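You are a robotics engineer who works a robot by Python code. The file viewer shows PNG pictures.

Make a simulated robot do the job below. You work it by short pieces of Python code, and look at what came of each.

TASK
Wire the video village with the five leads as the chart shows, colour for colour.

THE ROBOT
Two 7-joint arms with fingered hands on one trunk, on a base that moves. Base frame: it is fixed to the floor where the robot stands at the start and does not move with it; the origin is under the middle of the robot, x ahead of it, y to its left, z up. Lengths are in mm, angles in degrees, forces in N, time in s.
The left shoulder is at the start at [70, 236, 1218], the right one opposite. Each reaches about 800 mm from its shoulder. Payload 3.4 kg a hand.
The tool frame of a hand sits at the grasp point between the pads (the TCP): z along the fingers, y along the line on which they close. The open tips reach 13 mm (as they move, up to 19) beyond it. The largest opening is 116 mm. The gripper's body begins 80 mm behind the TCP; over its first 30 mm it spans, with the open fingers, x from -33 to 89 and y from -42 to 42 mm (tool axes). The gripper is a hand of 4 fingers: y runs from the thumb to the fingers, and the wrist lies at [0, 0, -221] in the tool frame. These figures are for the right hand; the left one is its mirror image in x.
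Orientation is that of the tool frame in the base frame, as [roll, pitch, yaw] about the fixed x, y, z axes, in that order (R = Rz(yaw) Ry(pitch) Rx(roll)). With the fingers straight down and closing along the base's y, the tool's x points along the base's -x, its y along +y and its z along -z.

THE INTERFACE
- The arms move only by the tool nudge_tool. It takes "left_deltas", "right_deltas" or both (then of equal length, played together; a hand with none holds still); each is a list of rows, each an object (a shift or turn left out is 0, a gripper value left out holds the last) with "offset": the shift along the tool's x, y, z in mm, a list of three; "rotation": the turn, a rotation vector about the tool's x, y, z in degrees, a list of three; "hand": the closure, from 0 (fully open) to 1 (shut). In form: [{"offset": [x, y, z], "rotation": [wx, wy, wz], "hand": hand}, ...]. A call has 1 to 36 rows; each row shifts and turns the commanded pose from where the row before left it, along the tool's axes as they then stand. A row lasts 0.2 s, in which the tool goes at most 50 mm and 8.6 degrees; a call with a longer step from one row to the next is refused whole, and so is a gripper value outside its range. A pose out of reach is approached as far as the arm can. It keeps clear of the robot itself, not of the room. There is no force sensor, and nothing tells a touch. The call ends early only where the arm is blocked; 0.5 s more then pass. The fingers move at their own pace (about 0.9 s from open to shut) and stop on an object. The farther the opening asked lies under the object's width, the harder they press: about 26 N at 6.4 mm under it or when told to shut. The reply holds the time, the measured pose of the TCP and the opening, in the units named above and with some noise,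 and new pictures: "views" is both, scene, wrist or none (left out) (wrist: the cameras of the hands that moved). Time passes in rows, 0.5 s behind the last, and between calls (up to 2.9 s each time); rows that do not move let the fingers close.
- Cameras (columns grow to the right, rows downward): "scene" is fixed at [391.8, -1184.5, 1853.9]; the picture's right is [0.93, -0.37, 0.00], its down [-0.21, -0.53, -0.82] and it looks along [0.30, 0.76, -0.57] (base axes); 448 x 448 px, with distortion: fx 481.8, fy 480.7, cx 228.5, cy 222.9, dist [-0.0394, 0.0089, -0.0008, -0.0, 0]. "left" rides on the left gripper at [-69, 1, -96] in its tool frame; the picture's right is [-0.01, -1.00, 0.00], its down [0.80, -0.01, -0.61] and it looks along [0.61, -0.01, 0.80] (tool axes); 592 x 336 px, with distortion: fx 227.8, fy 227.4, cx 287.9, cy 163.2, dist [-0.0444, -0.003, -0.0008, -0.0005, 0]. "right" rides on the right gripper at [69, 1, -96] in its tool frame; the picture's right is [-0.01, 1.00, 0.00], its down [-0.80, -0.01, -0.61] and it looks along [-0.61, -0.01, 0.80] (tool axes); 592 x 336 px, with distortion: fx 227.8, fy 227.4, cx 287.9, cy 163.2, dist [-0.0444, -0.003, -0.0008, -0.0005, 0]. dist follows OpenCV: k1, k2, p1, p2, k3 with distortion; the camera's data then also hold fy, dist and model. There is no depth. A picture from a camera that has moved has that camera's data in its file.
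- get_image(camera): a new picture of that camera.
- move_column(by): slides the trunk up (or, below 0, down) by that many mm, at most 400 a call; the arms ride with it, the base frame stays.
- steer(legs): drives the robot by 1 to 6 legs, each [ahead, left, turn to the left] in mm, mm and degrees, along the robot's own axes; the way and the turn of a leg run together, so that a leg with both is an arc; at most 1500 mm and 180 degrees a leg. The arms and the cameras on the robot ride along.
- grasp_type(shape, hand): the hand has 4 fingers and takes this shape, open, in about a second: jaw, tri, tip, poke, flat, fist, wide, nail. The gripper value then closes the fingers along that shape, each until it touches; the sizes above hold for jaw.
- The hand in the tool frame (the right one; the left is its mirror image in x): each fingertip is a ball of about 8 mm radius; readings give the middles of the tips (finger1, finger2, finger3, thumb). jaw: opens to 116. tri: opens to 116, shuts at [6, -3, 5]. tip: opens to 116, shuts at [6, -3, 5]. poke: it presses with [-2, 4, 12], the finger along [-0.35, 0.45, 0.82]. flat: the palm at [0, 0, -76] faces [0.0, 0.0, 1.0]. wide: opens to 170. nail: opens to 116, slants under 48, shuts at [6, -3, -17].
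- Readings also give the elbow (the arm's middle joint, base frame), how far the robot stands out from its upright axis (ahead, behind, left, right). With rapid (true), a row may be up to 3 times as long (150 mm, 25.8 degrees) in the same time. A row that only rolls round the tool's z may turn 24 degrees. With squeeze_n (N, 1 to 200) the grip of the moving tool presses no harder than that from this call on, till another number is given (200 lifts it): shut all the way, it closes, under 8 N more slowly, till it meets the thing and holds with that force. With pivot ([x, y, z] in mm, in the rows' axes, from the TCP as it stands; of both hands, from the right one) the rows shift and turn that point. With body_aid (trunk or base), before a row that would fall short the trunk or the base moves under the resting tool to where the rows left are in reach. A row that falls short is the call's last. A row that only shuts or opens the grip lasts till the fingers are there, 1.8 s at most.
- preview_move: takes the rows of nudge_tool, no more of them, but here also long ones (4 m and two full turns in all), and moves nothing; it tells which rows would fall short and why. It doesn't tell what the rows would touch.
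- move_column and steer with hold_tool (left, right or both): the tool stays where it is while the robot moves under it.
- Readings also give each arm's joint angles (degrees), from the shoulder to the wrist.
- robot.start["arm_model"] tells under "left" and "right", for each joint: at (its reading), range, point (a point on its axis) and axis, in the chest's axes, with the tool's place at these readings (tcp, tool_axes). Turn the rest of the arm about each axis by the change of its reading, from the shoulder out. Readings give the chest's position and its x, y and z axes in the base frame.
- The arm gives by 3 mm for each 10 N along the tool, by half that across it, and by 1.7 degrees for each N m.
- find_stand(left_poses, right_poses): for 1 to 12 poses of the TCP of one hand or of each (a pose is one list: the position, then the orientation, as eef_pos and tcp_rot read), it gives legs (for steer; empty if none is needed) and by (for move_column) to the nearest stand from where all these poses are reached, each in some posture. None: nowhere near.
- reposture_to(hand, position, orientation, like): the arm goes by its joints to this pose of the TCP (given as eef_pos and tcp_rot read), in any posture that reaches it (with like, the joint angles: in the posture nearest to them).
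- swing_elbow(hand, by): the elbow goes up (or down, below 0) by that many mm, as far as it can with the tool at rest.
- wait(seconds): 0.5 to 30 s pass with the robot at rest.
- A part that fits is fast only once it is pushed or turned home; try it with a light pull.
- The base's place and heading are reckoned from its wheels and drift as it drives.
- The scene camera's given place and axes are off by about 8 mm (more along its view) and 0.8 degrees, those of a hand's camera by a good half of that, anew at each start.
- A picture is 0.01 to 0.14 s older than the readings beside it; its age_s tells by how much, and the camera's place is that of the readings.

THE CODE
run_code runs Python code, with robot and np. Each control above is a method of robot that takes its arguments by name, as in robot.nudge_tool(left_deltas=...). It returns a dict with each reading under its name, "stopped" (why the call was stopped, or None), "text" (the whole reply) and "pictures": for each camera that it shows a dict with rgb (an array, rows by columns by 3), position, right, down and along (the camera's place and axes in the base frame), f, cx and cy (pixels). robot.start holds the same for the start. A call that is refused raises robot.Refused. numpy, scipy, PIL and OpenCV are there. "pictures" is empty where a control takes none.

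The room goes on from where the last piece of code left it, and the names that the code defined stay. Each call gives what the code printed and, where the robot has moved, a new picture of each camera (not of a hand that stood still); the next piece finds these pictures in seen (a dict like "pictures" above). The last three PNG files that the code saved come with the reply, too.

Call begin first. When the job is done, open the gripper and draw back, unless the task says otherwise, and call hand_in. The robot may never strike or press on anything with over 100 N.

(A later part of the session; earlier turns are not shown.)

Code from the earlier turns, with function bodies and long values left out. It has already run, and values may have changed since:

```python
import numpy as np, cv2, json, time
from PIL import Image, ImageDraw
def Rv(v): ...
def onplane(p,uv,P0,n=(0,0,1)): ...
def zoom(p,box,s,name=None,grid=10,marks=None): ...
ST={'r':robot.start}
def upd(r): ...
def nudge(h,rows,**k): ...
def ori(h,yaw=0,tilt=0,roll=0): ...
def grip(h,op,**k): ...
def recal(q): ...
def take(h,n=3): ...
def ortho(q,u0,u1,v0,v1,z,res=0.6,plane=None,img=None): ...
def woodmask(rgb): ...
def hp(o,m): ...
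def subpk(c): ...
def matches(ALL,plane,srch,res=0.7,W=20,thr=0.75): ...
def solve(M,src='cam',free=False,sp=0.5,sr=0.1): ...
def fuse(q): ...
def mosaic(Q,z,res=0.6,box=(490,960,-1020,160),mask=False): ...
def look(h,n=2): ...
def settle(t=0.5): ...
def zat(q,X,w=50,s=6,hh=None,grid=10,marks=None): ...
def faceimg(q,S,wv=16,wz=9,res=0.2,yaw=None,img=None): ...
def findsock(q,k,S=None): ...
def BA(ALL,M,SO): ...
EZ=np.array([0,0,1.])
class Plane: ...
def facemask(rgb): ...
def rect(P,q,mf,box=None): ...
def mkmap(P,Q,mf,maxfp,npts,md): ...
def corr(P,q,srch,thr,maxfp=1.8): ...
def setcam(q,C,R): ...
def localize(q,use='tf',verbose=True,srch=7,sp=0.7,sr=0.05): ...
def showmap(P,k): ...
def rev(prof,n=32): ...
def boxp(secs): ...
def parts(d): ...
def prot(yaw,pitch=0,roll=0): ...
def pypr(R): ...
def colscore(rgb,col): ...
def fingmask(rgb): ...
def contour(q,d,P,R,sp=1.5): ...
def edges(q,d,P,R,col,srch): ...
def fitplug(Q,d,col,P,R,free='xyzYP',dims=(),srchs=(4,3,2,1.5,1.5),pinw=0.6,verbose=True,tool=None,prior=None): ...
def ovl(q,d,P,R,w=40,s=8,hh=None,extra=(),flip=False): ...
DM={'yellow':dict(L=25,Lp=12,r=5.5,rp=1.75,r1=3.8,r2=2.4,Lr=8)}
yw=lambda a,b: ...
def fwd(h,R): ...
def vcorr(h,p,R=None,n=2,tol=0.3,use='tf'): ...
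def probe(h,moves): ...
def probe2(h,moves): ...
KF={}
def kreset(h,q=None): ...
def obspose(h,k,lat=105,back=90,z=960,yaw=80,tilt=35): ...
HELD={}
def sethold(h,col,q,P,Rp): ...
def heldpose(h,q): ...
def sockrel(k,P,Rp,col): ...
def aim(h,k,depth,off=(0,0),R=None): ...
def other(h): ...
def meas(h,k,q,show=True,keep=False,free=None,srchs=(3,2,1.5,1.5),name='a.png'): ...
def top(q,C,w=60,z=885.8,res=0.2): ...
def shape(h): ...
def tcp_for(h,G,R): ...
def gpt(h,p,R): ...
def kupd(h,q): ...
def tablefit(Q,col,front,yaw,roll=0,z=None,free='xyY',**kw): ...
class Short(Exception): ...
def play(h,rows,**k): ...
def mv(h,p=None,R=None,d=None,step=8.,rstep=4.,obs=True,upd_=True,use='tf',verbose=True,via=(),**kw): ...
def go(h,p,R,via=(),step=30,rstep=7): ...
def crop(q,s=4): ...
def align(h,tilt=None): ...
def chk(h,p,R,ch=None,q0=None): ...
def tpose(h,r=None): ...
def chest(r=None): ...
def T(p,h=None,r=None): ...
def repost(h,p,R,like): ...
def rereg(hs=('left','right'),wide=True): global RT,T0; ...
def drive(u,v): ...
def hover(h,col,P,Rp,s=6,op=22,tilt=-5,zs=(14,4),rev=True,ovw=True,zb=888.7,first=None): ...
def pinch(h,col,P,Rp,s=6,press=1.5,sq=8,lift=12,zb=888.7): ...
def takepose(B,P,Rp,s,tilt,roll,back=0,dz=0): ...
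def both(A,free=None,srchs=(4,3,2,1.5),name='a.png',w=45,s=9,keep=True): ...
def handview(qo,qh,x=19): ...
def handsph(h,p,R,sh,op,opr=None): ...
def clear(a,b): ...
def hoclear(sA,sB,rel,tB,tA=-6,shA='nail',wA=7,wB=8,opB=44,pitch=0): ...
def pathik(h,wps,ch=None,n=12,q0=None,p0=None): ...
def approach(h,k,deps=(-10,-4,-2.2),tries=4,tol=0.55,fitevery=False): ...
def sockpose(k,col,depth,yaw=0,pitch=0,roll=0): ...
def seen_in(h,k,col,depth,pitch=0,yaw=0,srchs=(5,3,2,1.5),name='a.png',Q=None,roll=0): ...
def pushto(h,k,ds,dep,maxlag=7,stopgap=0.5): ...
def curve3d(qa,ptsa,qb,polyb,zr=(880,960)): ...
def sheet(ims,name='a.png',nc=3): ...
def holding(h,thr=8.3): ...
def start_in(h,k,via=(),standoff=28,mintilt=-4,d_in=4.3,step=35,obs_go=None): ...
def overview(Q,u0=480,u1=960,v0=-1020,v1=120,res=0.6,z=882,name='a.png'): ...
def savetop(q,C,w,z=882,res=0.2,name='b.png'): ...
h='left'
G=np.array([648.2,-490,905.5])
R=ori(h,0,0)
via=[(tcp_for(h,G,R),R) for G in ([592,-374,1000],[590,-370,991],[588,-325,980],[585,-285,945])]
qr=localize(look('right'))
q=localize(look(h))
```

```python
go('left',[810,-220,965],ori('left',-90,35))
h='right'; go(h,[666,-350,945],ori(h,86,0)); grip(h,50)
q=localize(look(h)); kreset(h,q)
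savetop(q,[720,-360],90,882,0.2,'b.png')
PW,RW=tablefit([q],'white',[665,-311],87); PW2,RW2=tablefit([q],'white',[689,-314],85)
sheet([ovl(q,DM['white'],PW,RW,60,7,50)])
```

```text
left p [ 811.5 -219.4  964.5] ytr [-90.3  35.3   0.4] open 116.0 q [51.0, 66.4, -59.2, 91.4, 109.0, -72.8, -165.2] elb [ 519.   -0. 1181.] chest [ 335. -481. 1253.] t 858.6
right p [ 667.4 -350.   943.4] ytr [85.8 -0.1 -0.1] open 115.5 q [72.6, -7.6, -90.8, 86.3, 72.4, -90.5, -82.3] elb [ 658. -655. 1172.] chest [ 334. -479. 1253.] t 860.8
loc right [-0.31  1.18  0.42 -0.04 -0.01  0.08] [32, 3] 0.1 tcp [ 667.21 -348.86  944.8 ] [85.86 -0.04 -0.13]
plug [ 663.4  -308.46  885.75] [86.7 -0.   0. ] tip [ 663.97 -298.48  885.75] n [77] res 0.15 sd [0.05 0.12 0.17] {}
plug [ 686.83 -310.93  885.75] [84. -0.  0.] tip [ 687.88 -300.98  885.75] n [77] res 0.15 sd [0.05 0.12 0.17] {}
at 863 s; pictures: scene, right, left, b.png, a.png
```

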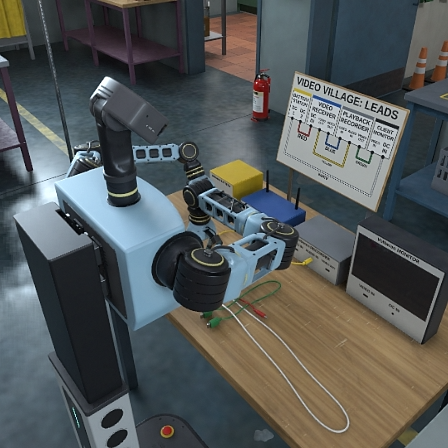

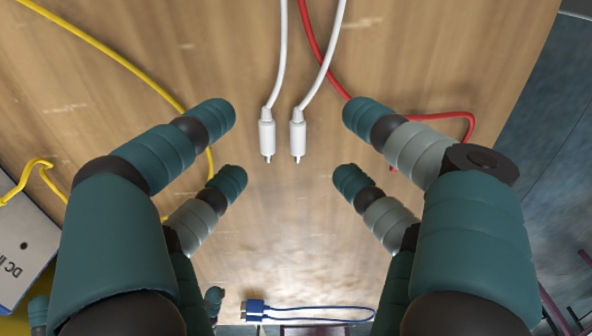

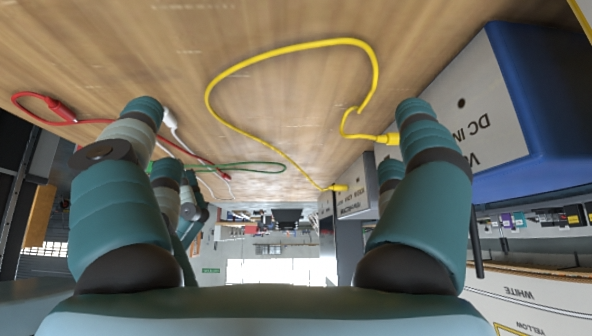

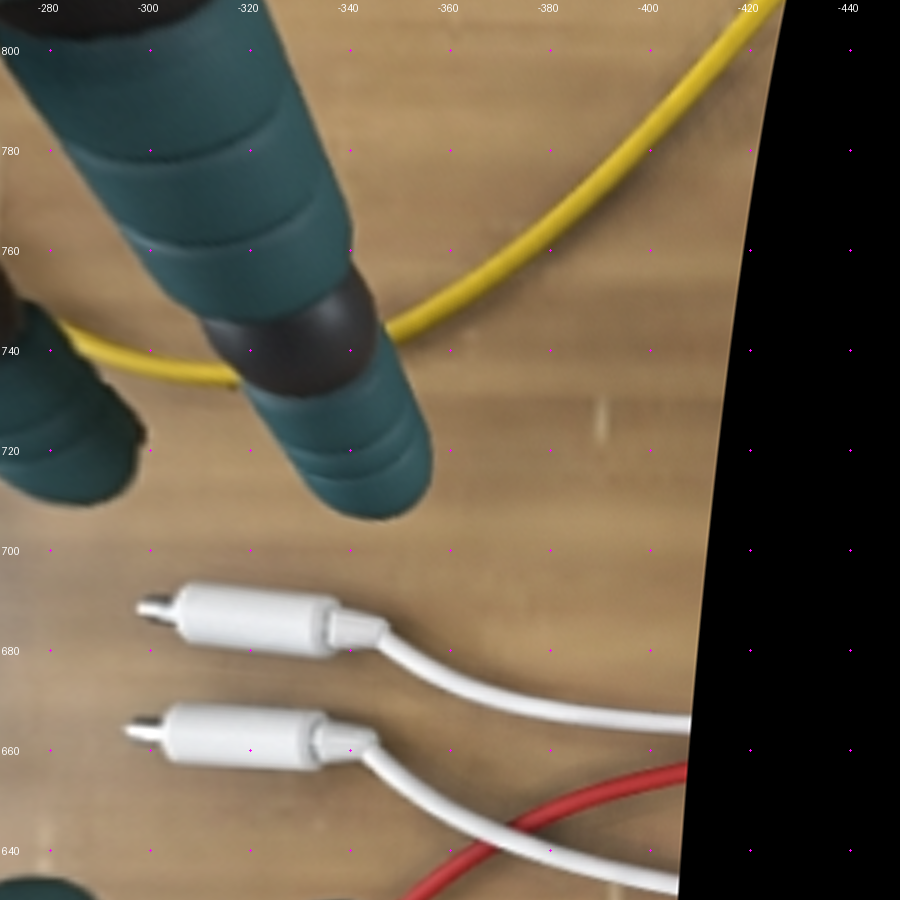

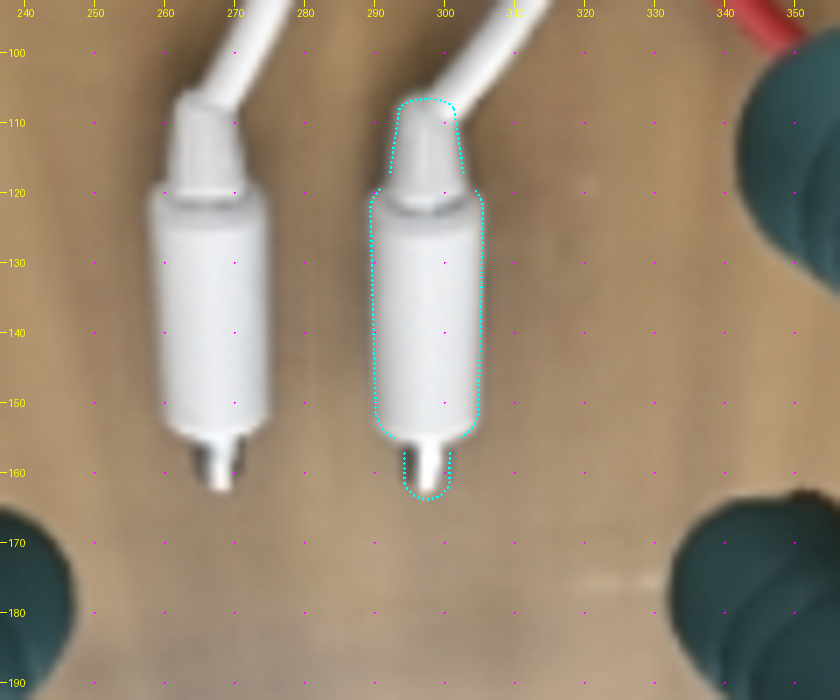

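```python
go('left',[830,-100,985],ori('left',-85,35))
go(h,[655,-310,950],ori(h,-93.5,-2),via=[([660,-340,975],ori(h,0,0))]); grip(h,30)
q=localize(look(h)); kreset(h,q)
R=ori(h,-93.5,-2); ey=np.cross(EZ,RW[:,0]); print(ey)
mid=(PW-RW[:,0]*13+PW2-RW2[:,0]*10)/2; G=mid+ey*23; G[2]=905
q=mv(h,tcp_for(h,G,R),R,step=12)
G[2]=891.5; q=mv(h,tcp_for(h,G,R),R,step=3)
q=mv(h,d=-ey*13,step=3)
savetop(q,[675,-320],50,886,0.12,'b.png')
```

```text
REPLY: ['left hand out of reach, approached as far as the arm can: row 5 (row 5: joint 7 at its end (1 is at the shoulder); short by 19.0 mm and 1.0 degrees)']
Traceback (most recent call last):
  File "code126", line 1, in <module>
    go('left',[830,-100,985],ori('left',-85,35))
    ~~^^^^^^^^^^^^^^^^^^^^^^^^^^^^^^^^^^^^^^^^^^
Short: ['left hand out of reach, approached as far as the arm can: row 5 (row 5: joint 7 at its end (1 is at the shoulder); short by 19.0 mm and 1.0 degrees)']
at 865 s; pictures: scene, left
```

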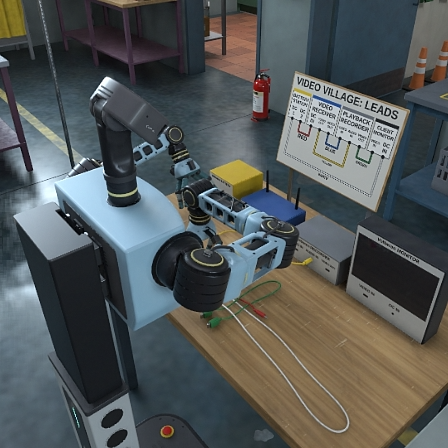

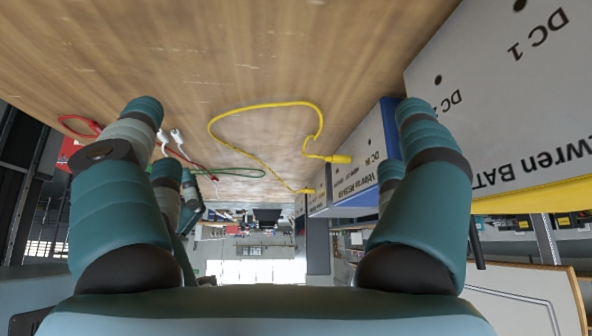

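```python
go('left',[790,-100,985],ori('left',-65,25))
go(h,[655,-310,950],ori(h,-93.5,-2),via=[([660,-340,975],ori(h,0,0))]); grip(h,30)
q=localize(look(h)); kreset(h,q)
R=ori(h,-93.5,-2); ey=np.cross(EZ,RW[:,0]); print(ey)
mid=(PW-RW[:,0]*13+PW2-RW2[:,0]*10)/2; G=mid+ey*23; G[2]=905
q=mv(h,tcp_for(h,G,R),R,step=12)
G[2]=891.5; q=mv(h,tcp_for(h,G,R),R,step=3)
q=mv(h,d=-ey*13,step=3)
savetop(q,[675,-320],50,886,0.12,'b.png')
```

```text
left p [ 789.1 -102.3  988.9] ytr [-64.6  24.9   0.4] open 116.0 q [6.3, 69.0, -1.9, 100.2, 89.7, -82.9, -143.9] elb [ 446.    8. 1158.] chest [ 334. -479. 1253.] t 866.0
right p [ 653.9 -310.4  950.6] ytr [-93.3  -2.   -0.1] open 49.4 q [58.9, -15.3, -79.4, 80.9, 56.5, -99.9, 92.7] elb [ 625. -619. 1127.] chest [ 334. -479. 1253.] t 872.1
loc right [-0.65  0.68  0.11  0.06  0.14 -0.02] [57, 5] 0.07 tcp [ 652.94 -310.01  950.55] [-93.39  -2.12  -0.05]
[-1.    0.06  0.  ]
right at [ 652.12 -301.92  911.04] [-93.4  -2.   -0.1] err [-0.3  -0.87  1.08] [54, 1] open 29.4
right at [ 652.1  -300.04  896.7 ] [-93.4  -2.1  -0. ] err [-0.32  1.    0.24] [44, 0] open 29.5
right at [ 664.99 -301.04  895.79] [-93.4  -2.1  -0.1] err [-0.19  0.07 -0.83] [40, 0] open 29.5
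at 877 s; pictures: scene, right, left, b.png
```

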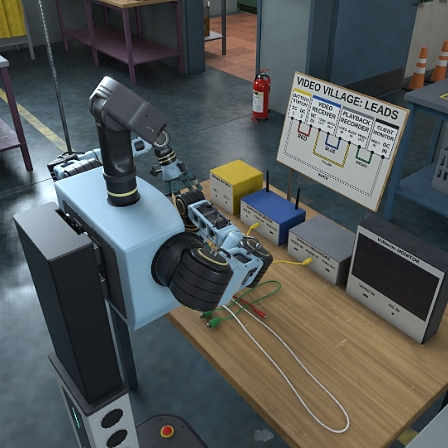

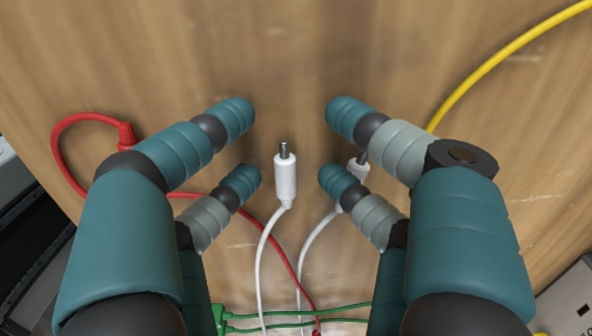

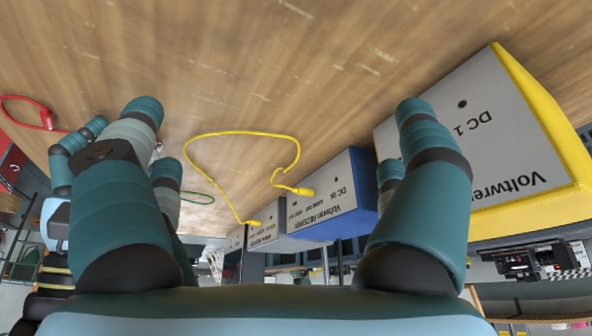

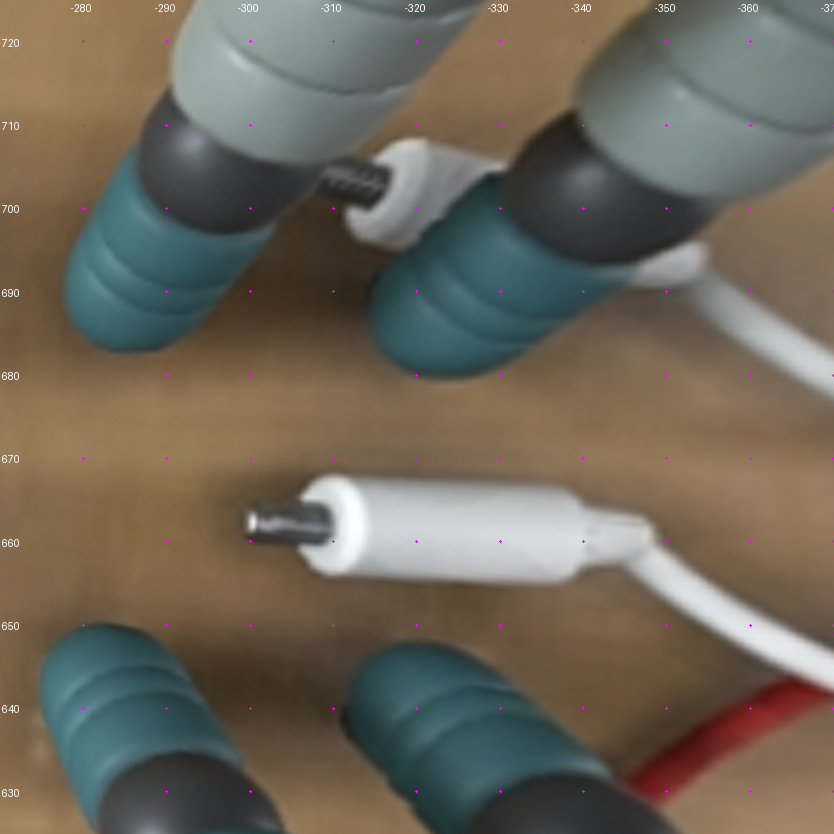

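```python
PW,RW=tablefit([q],'white',[662,-309],88)
Rt=ori(h,-138,-1); S0=np.array([762,-380,882.]); ax=prot(42)[:,0]
print(pathik(h,[(np.array([700,-330,920.]),ori(h,-115,-1)),(tcp_for(h,S0+ax*11.5+[0,0,12],Rt),Rt)]))
grip(h,20); q=mv(h,tcp_for(h,PW-RW[:,0]*13+[0,0,7],ori(h,pypr(RW)[0]-180,-1)),ori(h,pypr(RW)[0]-180,-1))
PW,RW=tablefit([q],'white',PW,pypr(RW)[0])
def restpose(h,S0,yaw,sup=24.5,z=890.):
    H=HELD[h]; R=Rv([0,0,yaw-pypr(KF[h]['R']@H['R'])[0]])@KF[h]['R']
    X=np.array([S0[0],S0[1],z]); return X-R@(H['p']-H['R'][:,0]*sup),R
q0,q1=pinch(h,'white',PW,RW,s=13,press=1.5,sq=200,lift=16,zb=889.5)
if holding(h):
    p,R=restpose(h,S0,42)
    q2=mv(h,p+[0,0,7],R,via=[((KF[h]['p']+p)/2+[0,0,10],Rv([0,0,-22])@KF[h]['R'])],step=25,rstep=6); print(holding(h))
    if holding(h):
        q3=mv(h,p-[0,0,0.3],None,step=4); print(holding(h)); grip(h,22); q4=localize(look(h),verbose=False)
        sheet([crop(x) for x in (q0,q1,q2,q3,q4)],'a.png',5); savetop(q4,[770,-372],45,886,0.12,'b.png')
```

```text
plug [ 662.03 -308.73  885.75] [87.4 -0.   0. ] tip [ 662.48 -298.74  885.75] n [86] res 0.17 sd [0.03 0.07 0.12] {}
{'q': array([ 69., -12., -88.,  56.,  70., -83., 116.]), 'marg': np.float64(7.0), 'err': np.float64(0.0), 'dq': np.float64(2.0), 'j6min': np.float64(83.0), 'j4min': np.float64(56.0)}
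right at [ 662.28 -301.81  897.47] [-92.8  -1.1  -0. ] err [-0.02  1.    0.09] [47, 0] open 19.1
plug [ 664.83 -309.63  885.75] [88.1 -0.   0. ] tip [ 665.17 -299.63  885.75] n [48] res 0.34 sd [0.09 0.12 0.27] {}
right at [ 664.55 -303.58  894.18] [-92.8  -1.   -0.1] err [-0.76  0.15  1.44] [41, 0] open 19.2
closed 1.7 [[20.1, 6.7, 3.8], [-19.0, 9.6, 4.1], [-19.3, -9.8, 3.9], [20.1, -2.7, 2.8]]
ball centre z 889.43
plug [ 665.35 -309.17  885.75] [86.3 -0.   0. ] tip [ 666.01 -299.2   885.75] n [57] res 0.26 sd [0.04 0.07 0.16] {}
right at [ 664.66 -304.01  909.42] [-92.8  -1.2   0. ] err [-0.65 -0.28  0.68] [56, 1] open 0.8
[[20.1, 6.7, 3.8], [-19.0, 3.7, 1.7], [-18.9, -5.8, 2.4], [20.1, -2.7, 2.8]]
at 883 s; pictures: scene, right
```

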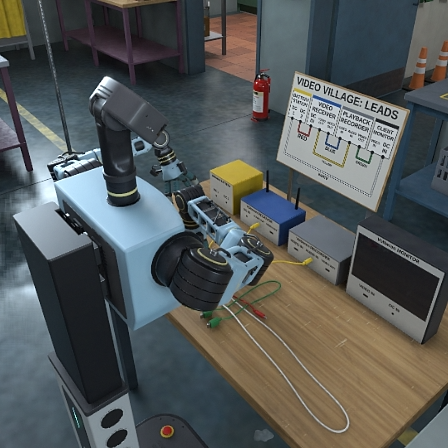

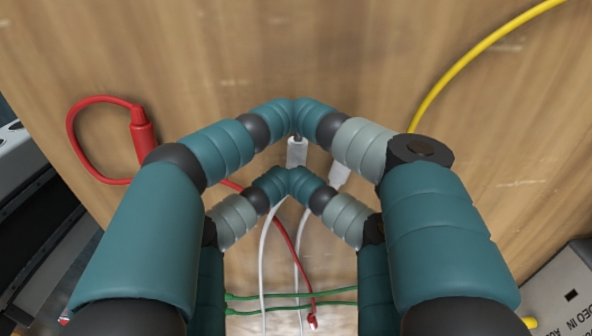

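```python
open('lib25.py','w').write('''
def hg(h,pair='f'):
    t=np.array(ST['r'][h+'_fingertips']); return (t[1,1]-t[2,1])/2 if pair=='f' else (t[0,1]-t[3,1])/2
def colmask(rgb,col):
    r,g,b=[rgb[...,i].astype(np.float32) for i in range(3)]
    return {'white':(b>0.9*r)&(b>140)&(np.abs(g-r)<0.08*r),'red':(r>1.9*g)&(r>60),'yellow':(g>2.2*b)&(g>90),'green':(g>1.35*r)&(g>1.15*b),'blue':(b>1.5*r)&(b>1.3*g)}[col]
def findplug(q,col,P,yaw,rng=14,dy=25,z=885.8,verbose=False):
    res=0.5; w=rng+50
    o,uv,_=ortho(q,P[0]-w,P[0]+w,P[1]-w,P[1]+w,z,res); m=colmask(o,col).astype(np.float32)-0.4
    m[cv2.dilate(fingmask(o),np.ones((3,3)))>0]=0
    n=45/res; yy,xx=np.mgrid[-n:n+1,-n:n+1]; U=-yy*res; V=-xx*res; best=None; d=DM[col]
    for a in np.arange(yaw-dy,yaw+dy+.1,2.5):
        c,s=np.cos(np.radians(a)),np.sin(np.radians(a)); x=U*c+V*s; y=np.abs(-U*s+V*c)
        body=((x<0)&(x>-d['L'])&(y<5.8))|((x<=-d['L'])&(x>-d['L']-9)&(y<3.4)); ring=(x<4)&(x>-d['L']-7)&(y<9)&~body&~((x>0)&(y<3))
        t=(body*1.-ring*0.8).astype(np.float32); cc=cv2.matchTemplate(m,t,cv2.TM_CCORR); _,mx,_,(i,j)=cv2.minMaxLoc(cc)
        if best is None or mx>best[0]: best=(mx,P[0]+w-(j+n)*res,P[1]+w-(i+n)*res,a)
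    if verbose: print('found',np.round(best,1))
    return tablefit([q],col,best[1:3],best[3],srchs=(3,2,1.5,1.5),verbose=verbose)
def trial(h,col,P,Rp,sh,sq,press=1.5,s=13,pair='f',rev=True,tilt=-1,op=20,hold=6,lift=8,roll=0):
    zb={'jaw':889.5,'nail':888.7}[sh]
    if shape(h)!=sh: upd(robot.grasp_type(shape=sh,hand=h))
    def pose_(P,Rp,z):
        R=ori(h,pypr(Rp)[0]+(180 if rev else 0),tilt,roll); G=P-Rp[:,0]*s; G[2]=z
        return tcp_for(h,G,R)+(38*fwd(h,R) if pair=='r' else 0),R
    grip(h,46,squeeze_n=200); q=mv(h,*pose_(P,Rp,zb+22),verbose=False)
    P,Rp=findplug(q,col,P,pypr(Rp)[0]); grip(h,op)
    q=mv(h,*pose_(P,Rp,zb+8),verbose=False); q=mv(h,pose_(P,Rp,zb-press)[0],verbose=False,upd_=False,step=4)
    nudge(h,[{'hand':1.0},{}],squeeze_n=sq); q0=localize(look(h),verbose=False); o=[hg(h,pair)]; zt=np.array(ST['r'][h+'_fingertips'])[:,2]
    i=(1,2) if pair=='f' else (0,3); zc=np.mean([(q0['tp']+q0['tR']@q0['tips'][j])[2] for j in i])
    q1=mv(h,d=[0,0,lift+press],verbose=False); o.append(hg(h,pair))
    for k in range(int(hold/1.5)):
        if o[-1]<o[0]-2: break
        settle(1.5); o.append(hg(h,pair))
    q2=localize(look(h),verbose=False)
    print(sh,pair,'sq',sq,'press',press,'P',P.round(1),round(pypr(Rp)[0],1),'ball z',zc.round(2),'halfgap',np.round(o,2))
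    if o[-1]>o[0]-2: mv(h,d=[0,0,-lift+1],obs=False)
    grip(h,op+2,squeeze_n=200); mv(h,d=[0,0,22],obs=False)
    return P,Rp,[crop(x,3) for x in (q0,q1,q2)]
''')
exec(open('lib25.py').read())
ims=[]
for sh,sq in (('jaw',5),('jaw',12),('nail',5)):
    PW,RW,im=trial(h,'white',PW,RW,sh,sq); ims+=im
sheet(ims,'a.png',6)
```

```text
jaw f sq 5 press 1.5 P [ 669.5 -310.1  885.8] 83.2 ball z 889.69 halfgap [13.55 11.4 ]
jaw f sq 12 press 1.5 P [ 668.7 -309.8  885.8] 81.4 ball z 890.04 halfgap [11.65 11.65 11.65 11.65 11.65 11.65]
nail f sq 5 press 1.5 P [ 667.7 -309.   885.8] 81.3 ball z 890.08 halfgap [10.8   7.95]
at 921 s; pictures: scene, right, a.png
```

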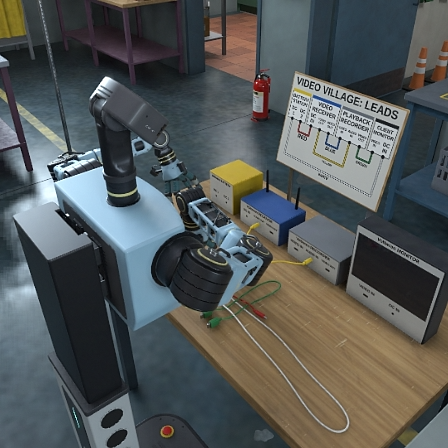

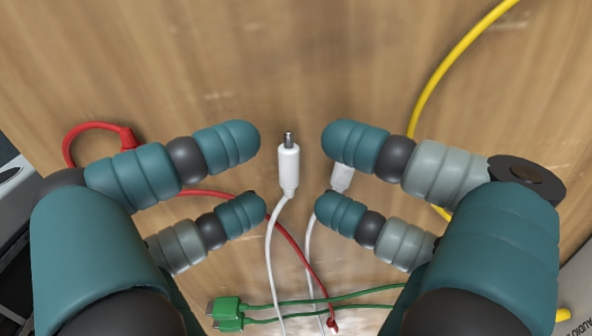

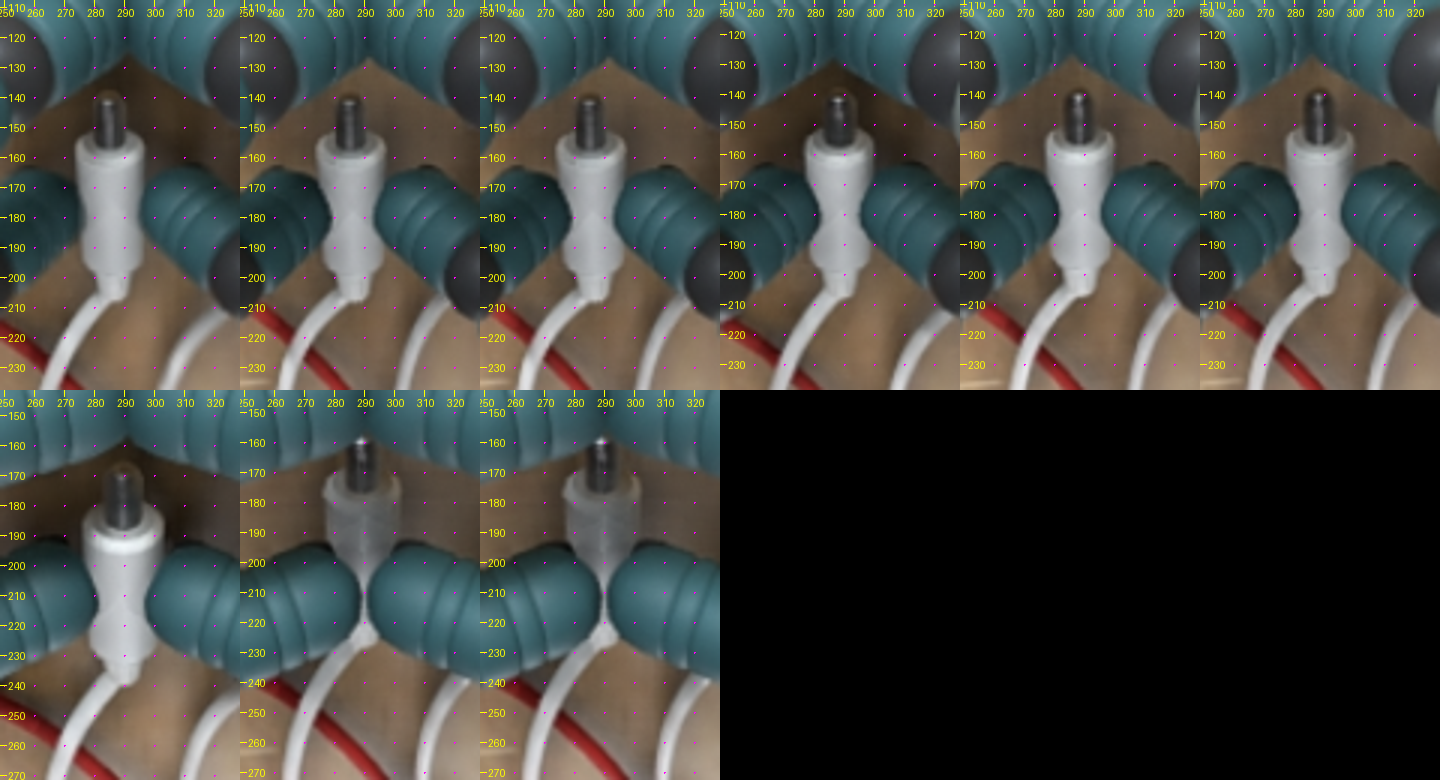

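```python
s_=open('lib25.py').read().replace("if o[-1]<o[0]-2: break","if o[-1]<8.3: break").replace("if o[-1]>o[0]-2: mv","if o[-1]>8.3: mv").replace("int(hold/1.5)","int(hold/4)").replace("settle(1.5)","settle(4)")
open('lib25.py','w').write(s_); exec(s_)
ims=[]
for sh,sq in (('jaw',12),('jaw',6)):
    PW,RW,im=trial(h,'white',PW,RW,sh,sq,hold=40,press=2.5); ims+=im
sheet(ims,'a.png',6)
```

```text
jaw f sq 12 press 2.5 P [ 668.1 -309.5  885.8] 81.2 ball z 888.53 halfgap [11.85 10.95 10.95 10.95 10.95 10.95 10.95 10.95 10.95 10.95 10.95 10.95]
jaw f sq 6 press 2.5 P [ 669.4 -309.7  885.8] 79.6 ball z 889.51 halfgap [13.45 11.65 11.65 11.65 11.65 11.65 11.65 11.65 11.65 11.65 11.65 11.65]
at 1023 s; pictures: scene, right, a.png
```

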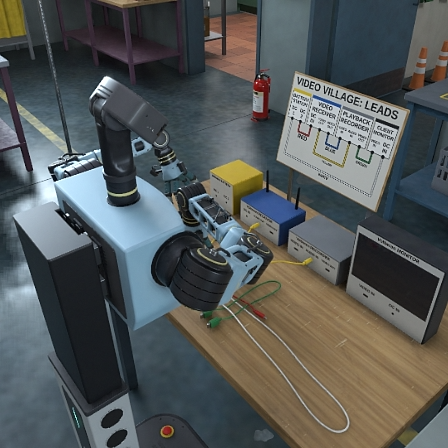

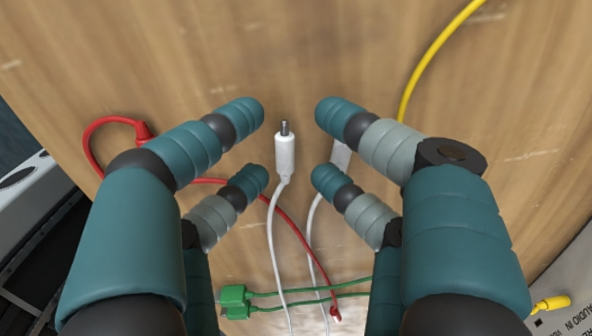

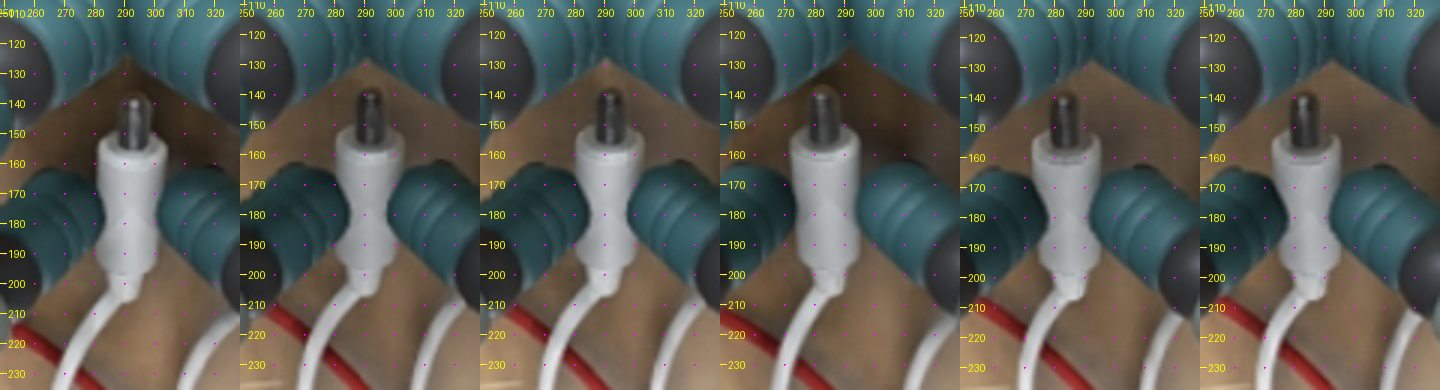

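```python
open('lib26.py','w').write('''
def tpick(h,col,P,Rp,s=13,sq=9,press=2.,rev=False,tilt=-1,op=20,lift=12,wide=46,rng=14):
    zb=889.5
    def pose_(P,Rp,z):
        R=ori(h,pypr(Rp)[0]+(180 if rev else 0),tilt); G=P-Rp[:,0]*s; G[2]=z
        return tcp_for(h,G,R),R
    grip(h,wide,squeeze_n=200); q=mv(h,*pose_(P,Rp,zb+24),verbose=False,step=15,rstep=6)
    P,Rp=findplug(q,col,P,pypr(Rp)[0],rng=rng,verbose=True); grip(h,op)
    q=mv(h,*pose_(P,Rp,zb+8),verbose=False); q=mv(h,pose_(P,Rp,zb-press)[0],verbose=False,upd_=False,step=4)
    nudge(h,[{'hand':1.0},{}],squeeze_n=sq); a=hg(h)
    q0=mv(h,d=[0,0,press+1],verbose=False)
    q1=mv(h,d=[0,0,lift-1],verbose=False)
    g=q1['tp']+q1['tR']@q1['tips'][1:3].mean(0); ax=Rp[:,0]; P1=g+ax*s-[0,0,3.5]
    def pr(p,r):
        e=p+r[:,0]*((g-p)@r[:,0])-g; return [(e[2]+3.5)/0.3,pypr(r)[1]/2]
    P1,R1,_=fitplug([q1],DM[col],col,P1,Rp,prior=pr,srchs=(3,2,1.5),pinw=0.2); sethold(h,col,q1,P1,R1)
    print('halfgap',a,hg(h)); return q1,P1,R1
def restpose(h,S0,yaw,sup=24.5,z=890.):
    H=HELD[h]; R=Rv([0,0,(yaw-pypr(KF[h]['R']@H['R'])[0]+180)%360-180])@KF[h]['R']
    X=np.array([S0[0],S0[1],z]); return X-R@(H['p']-H['R'][:,0]*sup),R
''')
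exec(open('lib26.py').read())
q1,P1,R1=tpick(h,'white',PW,RW,rev=True,lift=16)
if holding(h):
    p,R=restpose(h,S0,42)
    q2=mv(h,p+[0,0,7],R,via=[((KF[h]['p']+p)/2+[0,0,10],Rv([0,0,-19])@KF[h]['R'])],step=15,rstep=4); print(hg(h))
    sheet([ovl(x,DM['white'],*heldpose(h,x),60,7,50,extra=[S0]) for x in (q1,q2)],'a.png')
```

```text
found [1188.2  666.4 -308.7   79.6]
plug [ 666.45 -308.56  885.75] [79.3 -0.   0. ] tip [ 668.31 -298.73  885.75] n [91] res 0.17 sd [0.04 0.07 0.13] {}
plug [ 668.01 -307.74  902.12] [79.7 -0.   0. ] tip [ 669.79 -297.9   902.12] n [64] res 0.22 sd [0.07 0.21 0.36 0.15 0.55] {}
halfgap 10.9 10.9
right at [ 781.61 -359.47  905.73] [-137.8   -0.8   -0.2] err [-2.39  0.64  0.74] [74, 0] open 1.4
10.9
at 1033 s; pictures: scene, right, a.png
```

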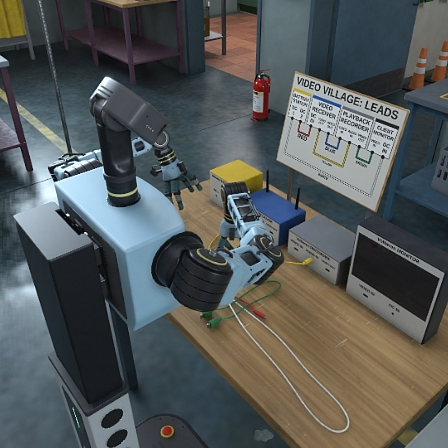

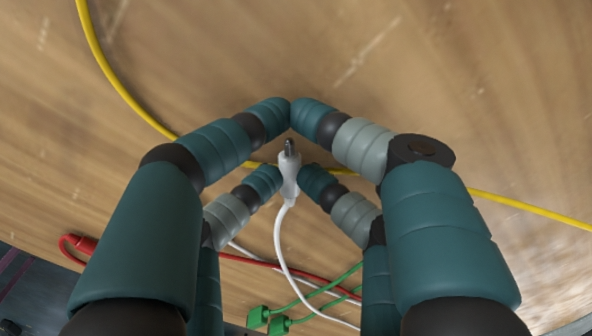

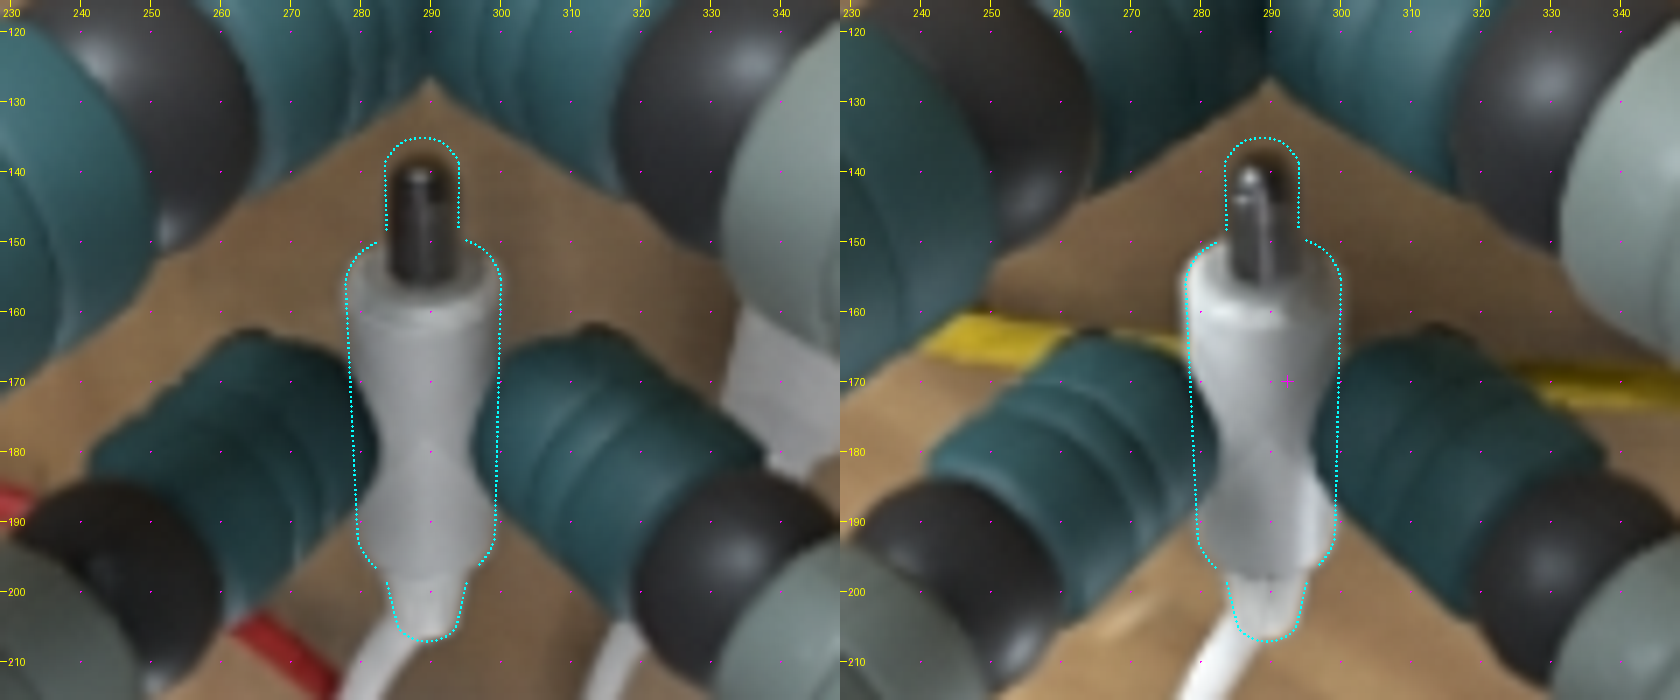

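```python
S1=onplane(q2,np.array([290,167.]),882.); print(S1)
p,R=restpose(h,S1,42,sup=24.)
q3=mv(h,p+[0,0,2.5],None,step=3); q3=mv(h,p-[0,0,0.3],None,step=2); print(hg(h))
nudge(h,[{'hand':1-13/116},{},{'hand':1-20/116},{}],squeeze_n=200); q4=localize(look(h),verbose=False)
q5=mv(h,d=[0,0,30]); ql=localize(look('left'))
P,Rp=heldpose(h,q3); P[2]=886
P,Rp,_=fitplug([q4,q5],DM['white'],'white',P,prot(42,-9),pinw=0.2)
sheet([ovl(x,DM['white'],P,Rp,50,7,50) for x in (q4,q5)]+[ovl(ql,DM['white'],P,Rp,25,14,25)],'a.png')
```

```text
[ 762.78 -377.29  882.  ]
right at [ 785.93 -357.43  901.01] [-137.8   -0.8   -0.2] err [1.49 0.29 0.64] [73, 0] open 1.4
right at [ 784.42 -357.88  899.16] [-137.8   -0.8   -0.2] err [-0.02 -0.15  1.59] [71, 0] open 1.4
10.9
right at [ 784.3  -358.51  927.89] [-137.8   -0.9   -0.2] err [-0.12 -0.7  -0.57] [92, 0] open 19.0
loc left [-0.52  0.72  0.42 -0.09 -0.04 -0.01] [181, 5] 0.07 tcp [ 788.6  -100.67  987.13] [-64.87  24.87   0.16]
plug [ 783.03 -359.68  890.81] [41.2 -6.   0. ] tip [ 790.52 -353.13  889.76] n [85, 78] res 0.17 sd [0.14 0.12 0.34 0.1  0.6 ] {}
at 1039 s; pictures: scene, right, a.png
```

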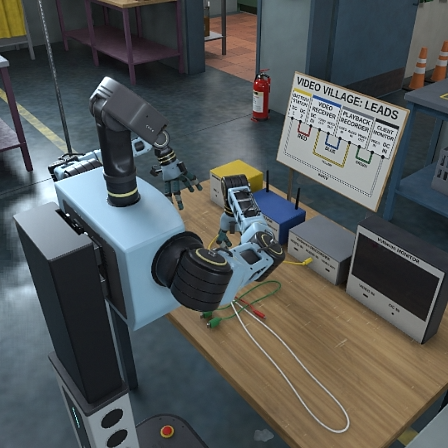

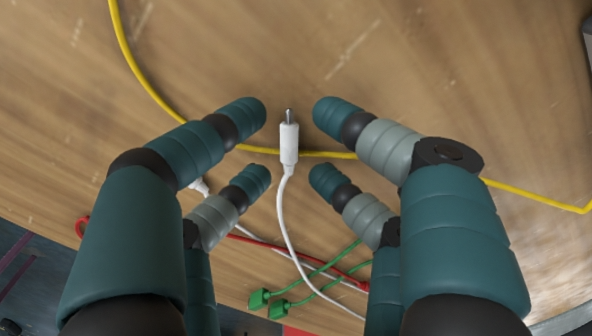

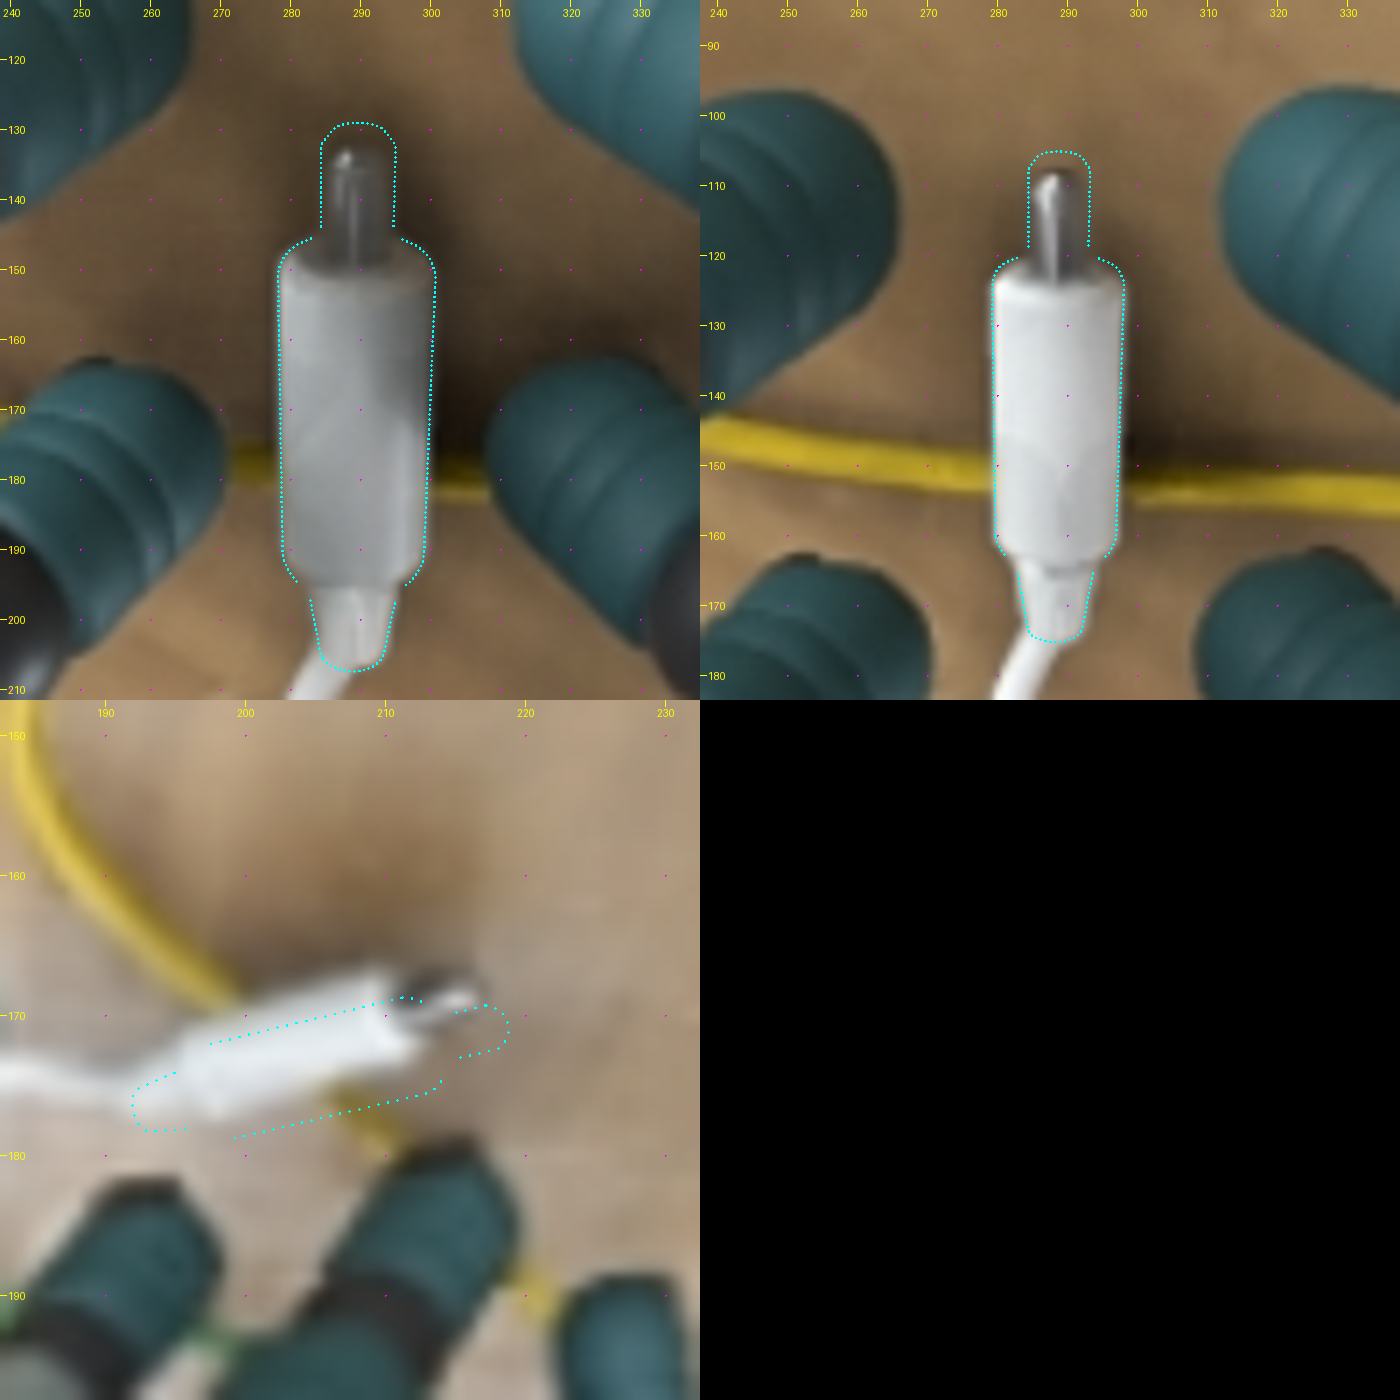

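```python
grip(h,50); q=mv(h,d=[0,0,25],obs=False)
R=ori(h,-50,0); go(h,tcp_for(h,[772,-369,935],R),R); q6=localize(look(h),verbose=False)
R=ori(h,41,0); go(h,tcp_for(h,[772,-369,918],R),R); q7=localize(look(h),verbose=False); kreset(h,q7)
P[2]=886.5
P,Rp,_=fitplug([q5,q6,q7],DM['white'],'white',P,prot(41,-9),pinw=0.2)
sheet([ovl(x,DM['white'],P,Rp,45,7,45) for x in (q5,q6,q7)],'a.png')
print([ (s,(P-Rp[:,0]*s)[2].round(1)) for s in (13,15,17,19)], (P-onplane(q5,np.array([288,152.]),882.))@Rp[:,0])
```

```text
right p [ 760.9 -353.8  942.2] ytr [-50.1  -0.2   0.3] open 49.1 q [67.3, -10.6, -79.4, 66.2, 63.5, -93.2, 33.4] elb [ 646. -640. 1158.] chest [ 334. -478. 1254.] t 1043.9
right p [ 758.3 -381.7  919. ] ytr [40.7  0.1 -0.1] open 49.1 q [70.1, -4.4, -87.5, 72.0, 69.6, -87.6, -54.7] elb [ 654. -669. 1164.] chest [ 334. -479. 1256.] t 1047.2
plug [ 780.93 -361.51  886.27] [41.  -9.9  0. ] tip [ 788.37 -355.05  884.55] n [83, 96, 78] res 0.31 sd [0.05 0.05 0.1  0.13 0.36] {}
[(13, np.float64(888.5)), (15, np.float64(888.8)), (17, np.float64(889.2)), (19, np.float64(889.5))] 23.92348901375847
at 1047 s; pictures: scene, right, a.png
```

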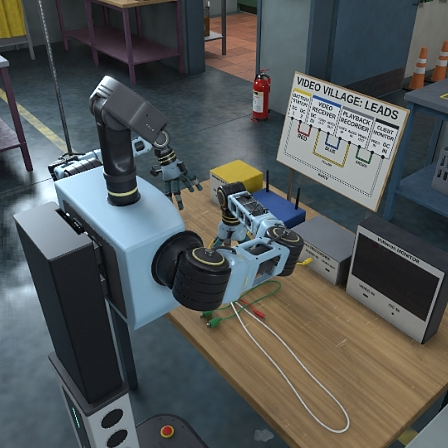

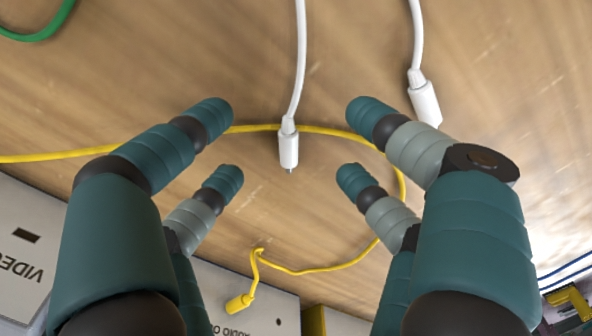

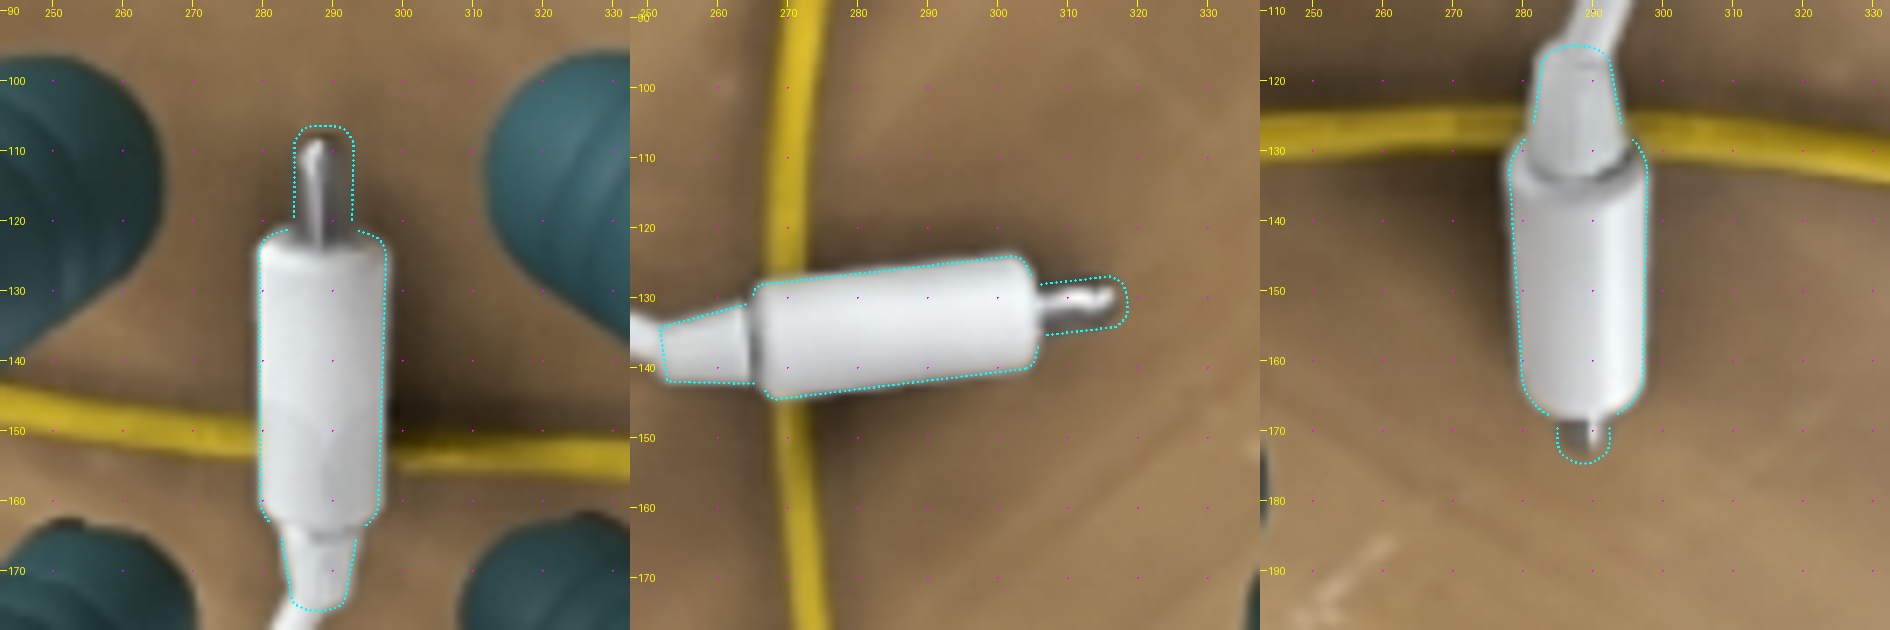

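```python
open('lib27.py','w').write('''
def ppick(h,col,P,Rp,s=16,sq=16,press=1.5,tilt=0,op=20,lift=15):
    R=ori(h,pypr(Rp)[0],tilt); G=P-Rp[:,0]*s; za=G[2]; G[2]=max(889.5-press,za) if za>890.5 else 889.5-press
    grip(h,op,squeeze_n=200)
    q=mv(h,tcp_for(h,G+[0,0,9],R),R,verbose=False); q=mv(h,tcp_for(h,G,R),None,verbose=False,upd_=False,step=4)
    nudge(h,[{'hand':1.0},{}],squeeze_n=sq); a=hg(h); q0=localize(look(h),verbose=False)
    g=q0['tp']+q0['tR']@q0['tips'][1:3].mean(0); print('ball z',g[2].round(2),'axis z',round(za,2))
    P1,R1,_=fitplug([q0],DM[col],col,P+np.cross(EZ,Rp[:,0])*((g-P)@np.cross(EZ,Rp[:,0])),Rp,free='xyY',srchs=(3,2,1.5),pinw=0.2); sethold(h,col,q0,P1,R1)
    q1=mv(h,d=[0,0,lift],verbose=False,step=5); print('halfgap',a,hg(h),ST['r'][h+'_fingertips'])
    return q0,q1
''')
exec(open('lib27.py').read())
q0,q1=ppick(h,'white',P,Rp)
sheet([ovl(x,DM['white'],*heldpose(h,x),60,7,60) for x in (q0,q1)],'a.png')
```

```text
ball z 889.78 axis z 889.02
plug [ 779.37 -361.05  886.27] [39.9 -9.9  0. ] tip [ 786.92 -354.73  884.55] n [60] res 0.34 sd [0.08 0.08 0.16] {}
halfgap 11.35 11.35 [[19.4, 8.0, 5.9], [-19.2, 11.0, 5.3], [-18.2, -11.7, 3.9], [18.8, -8.6, 4.6]]
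at 1053 s; pictures: scene, right, a.png
```

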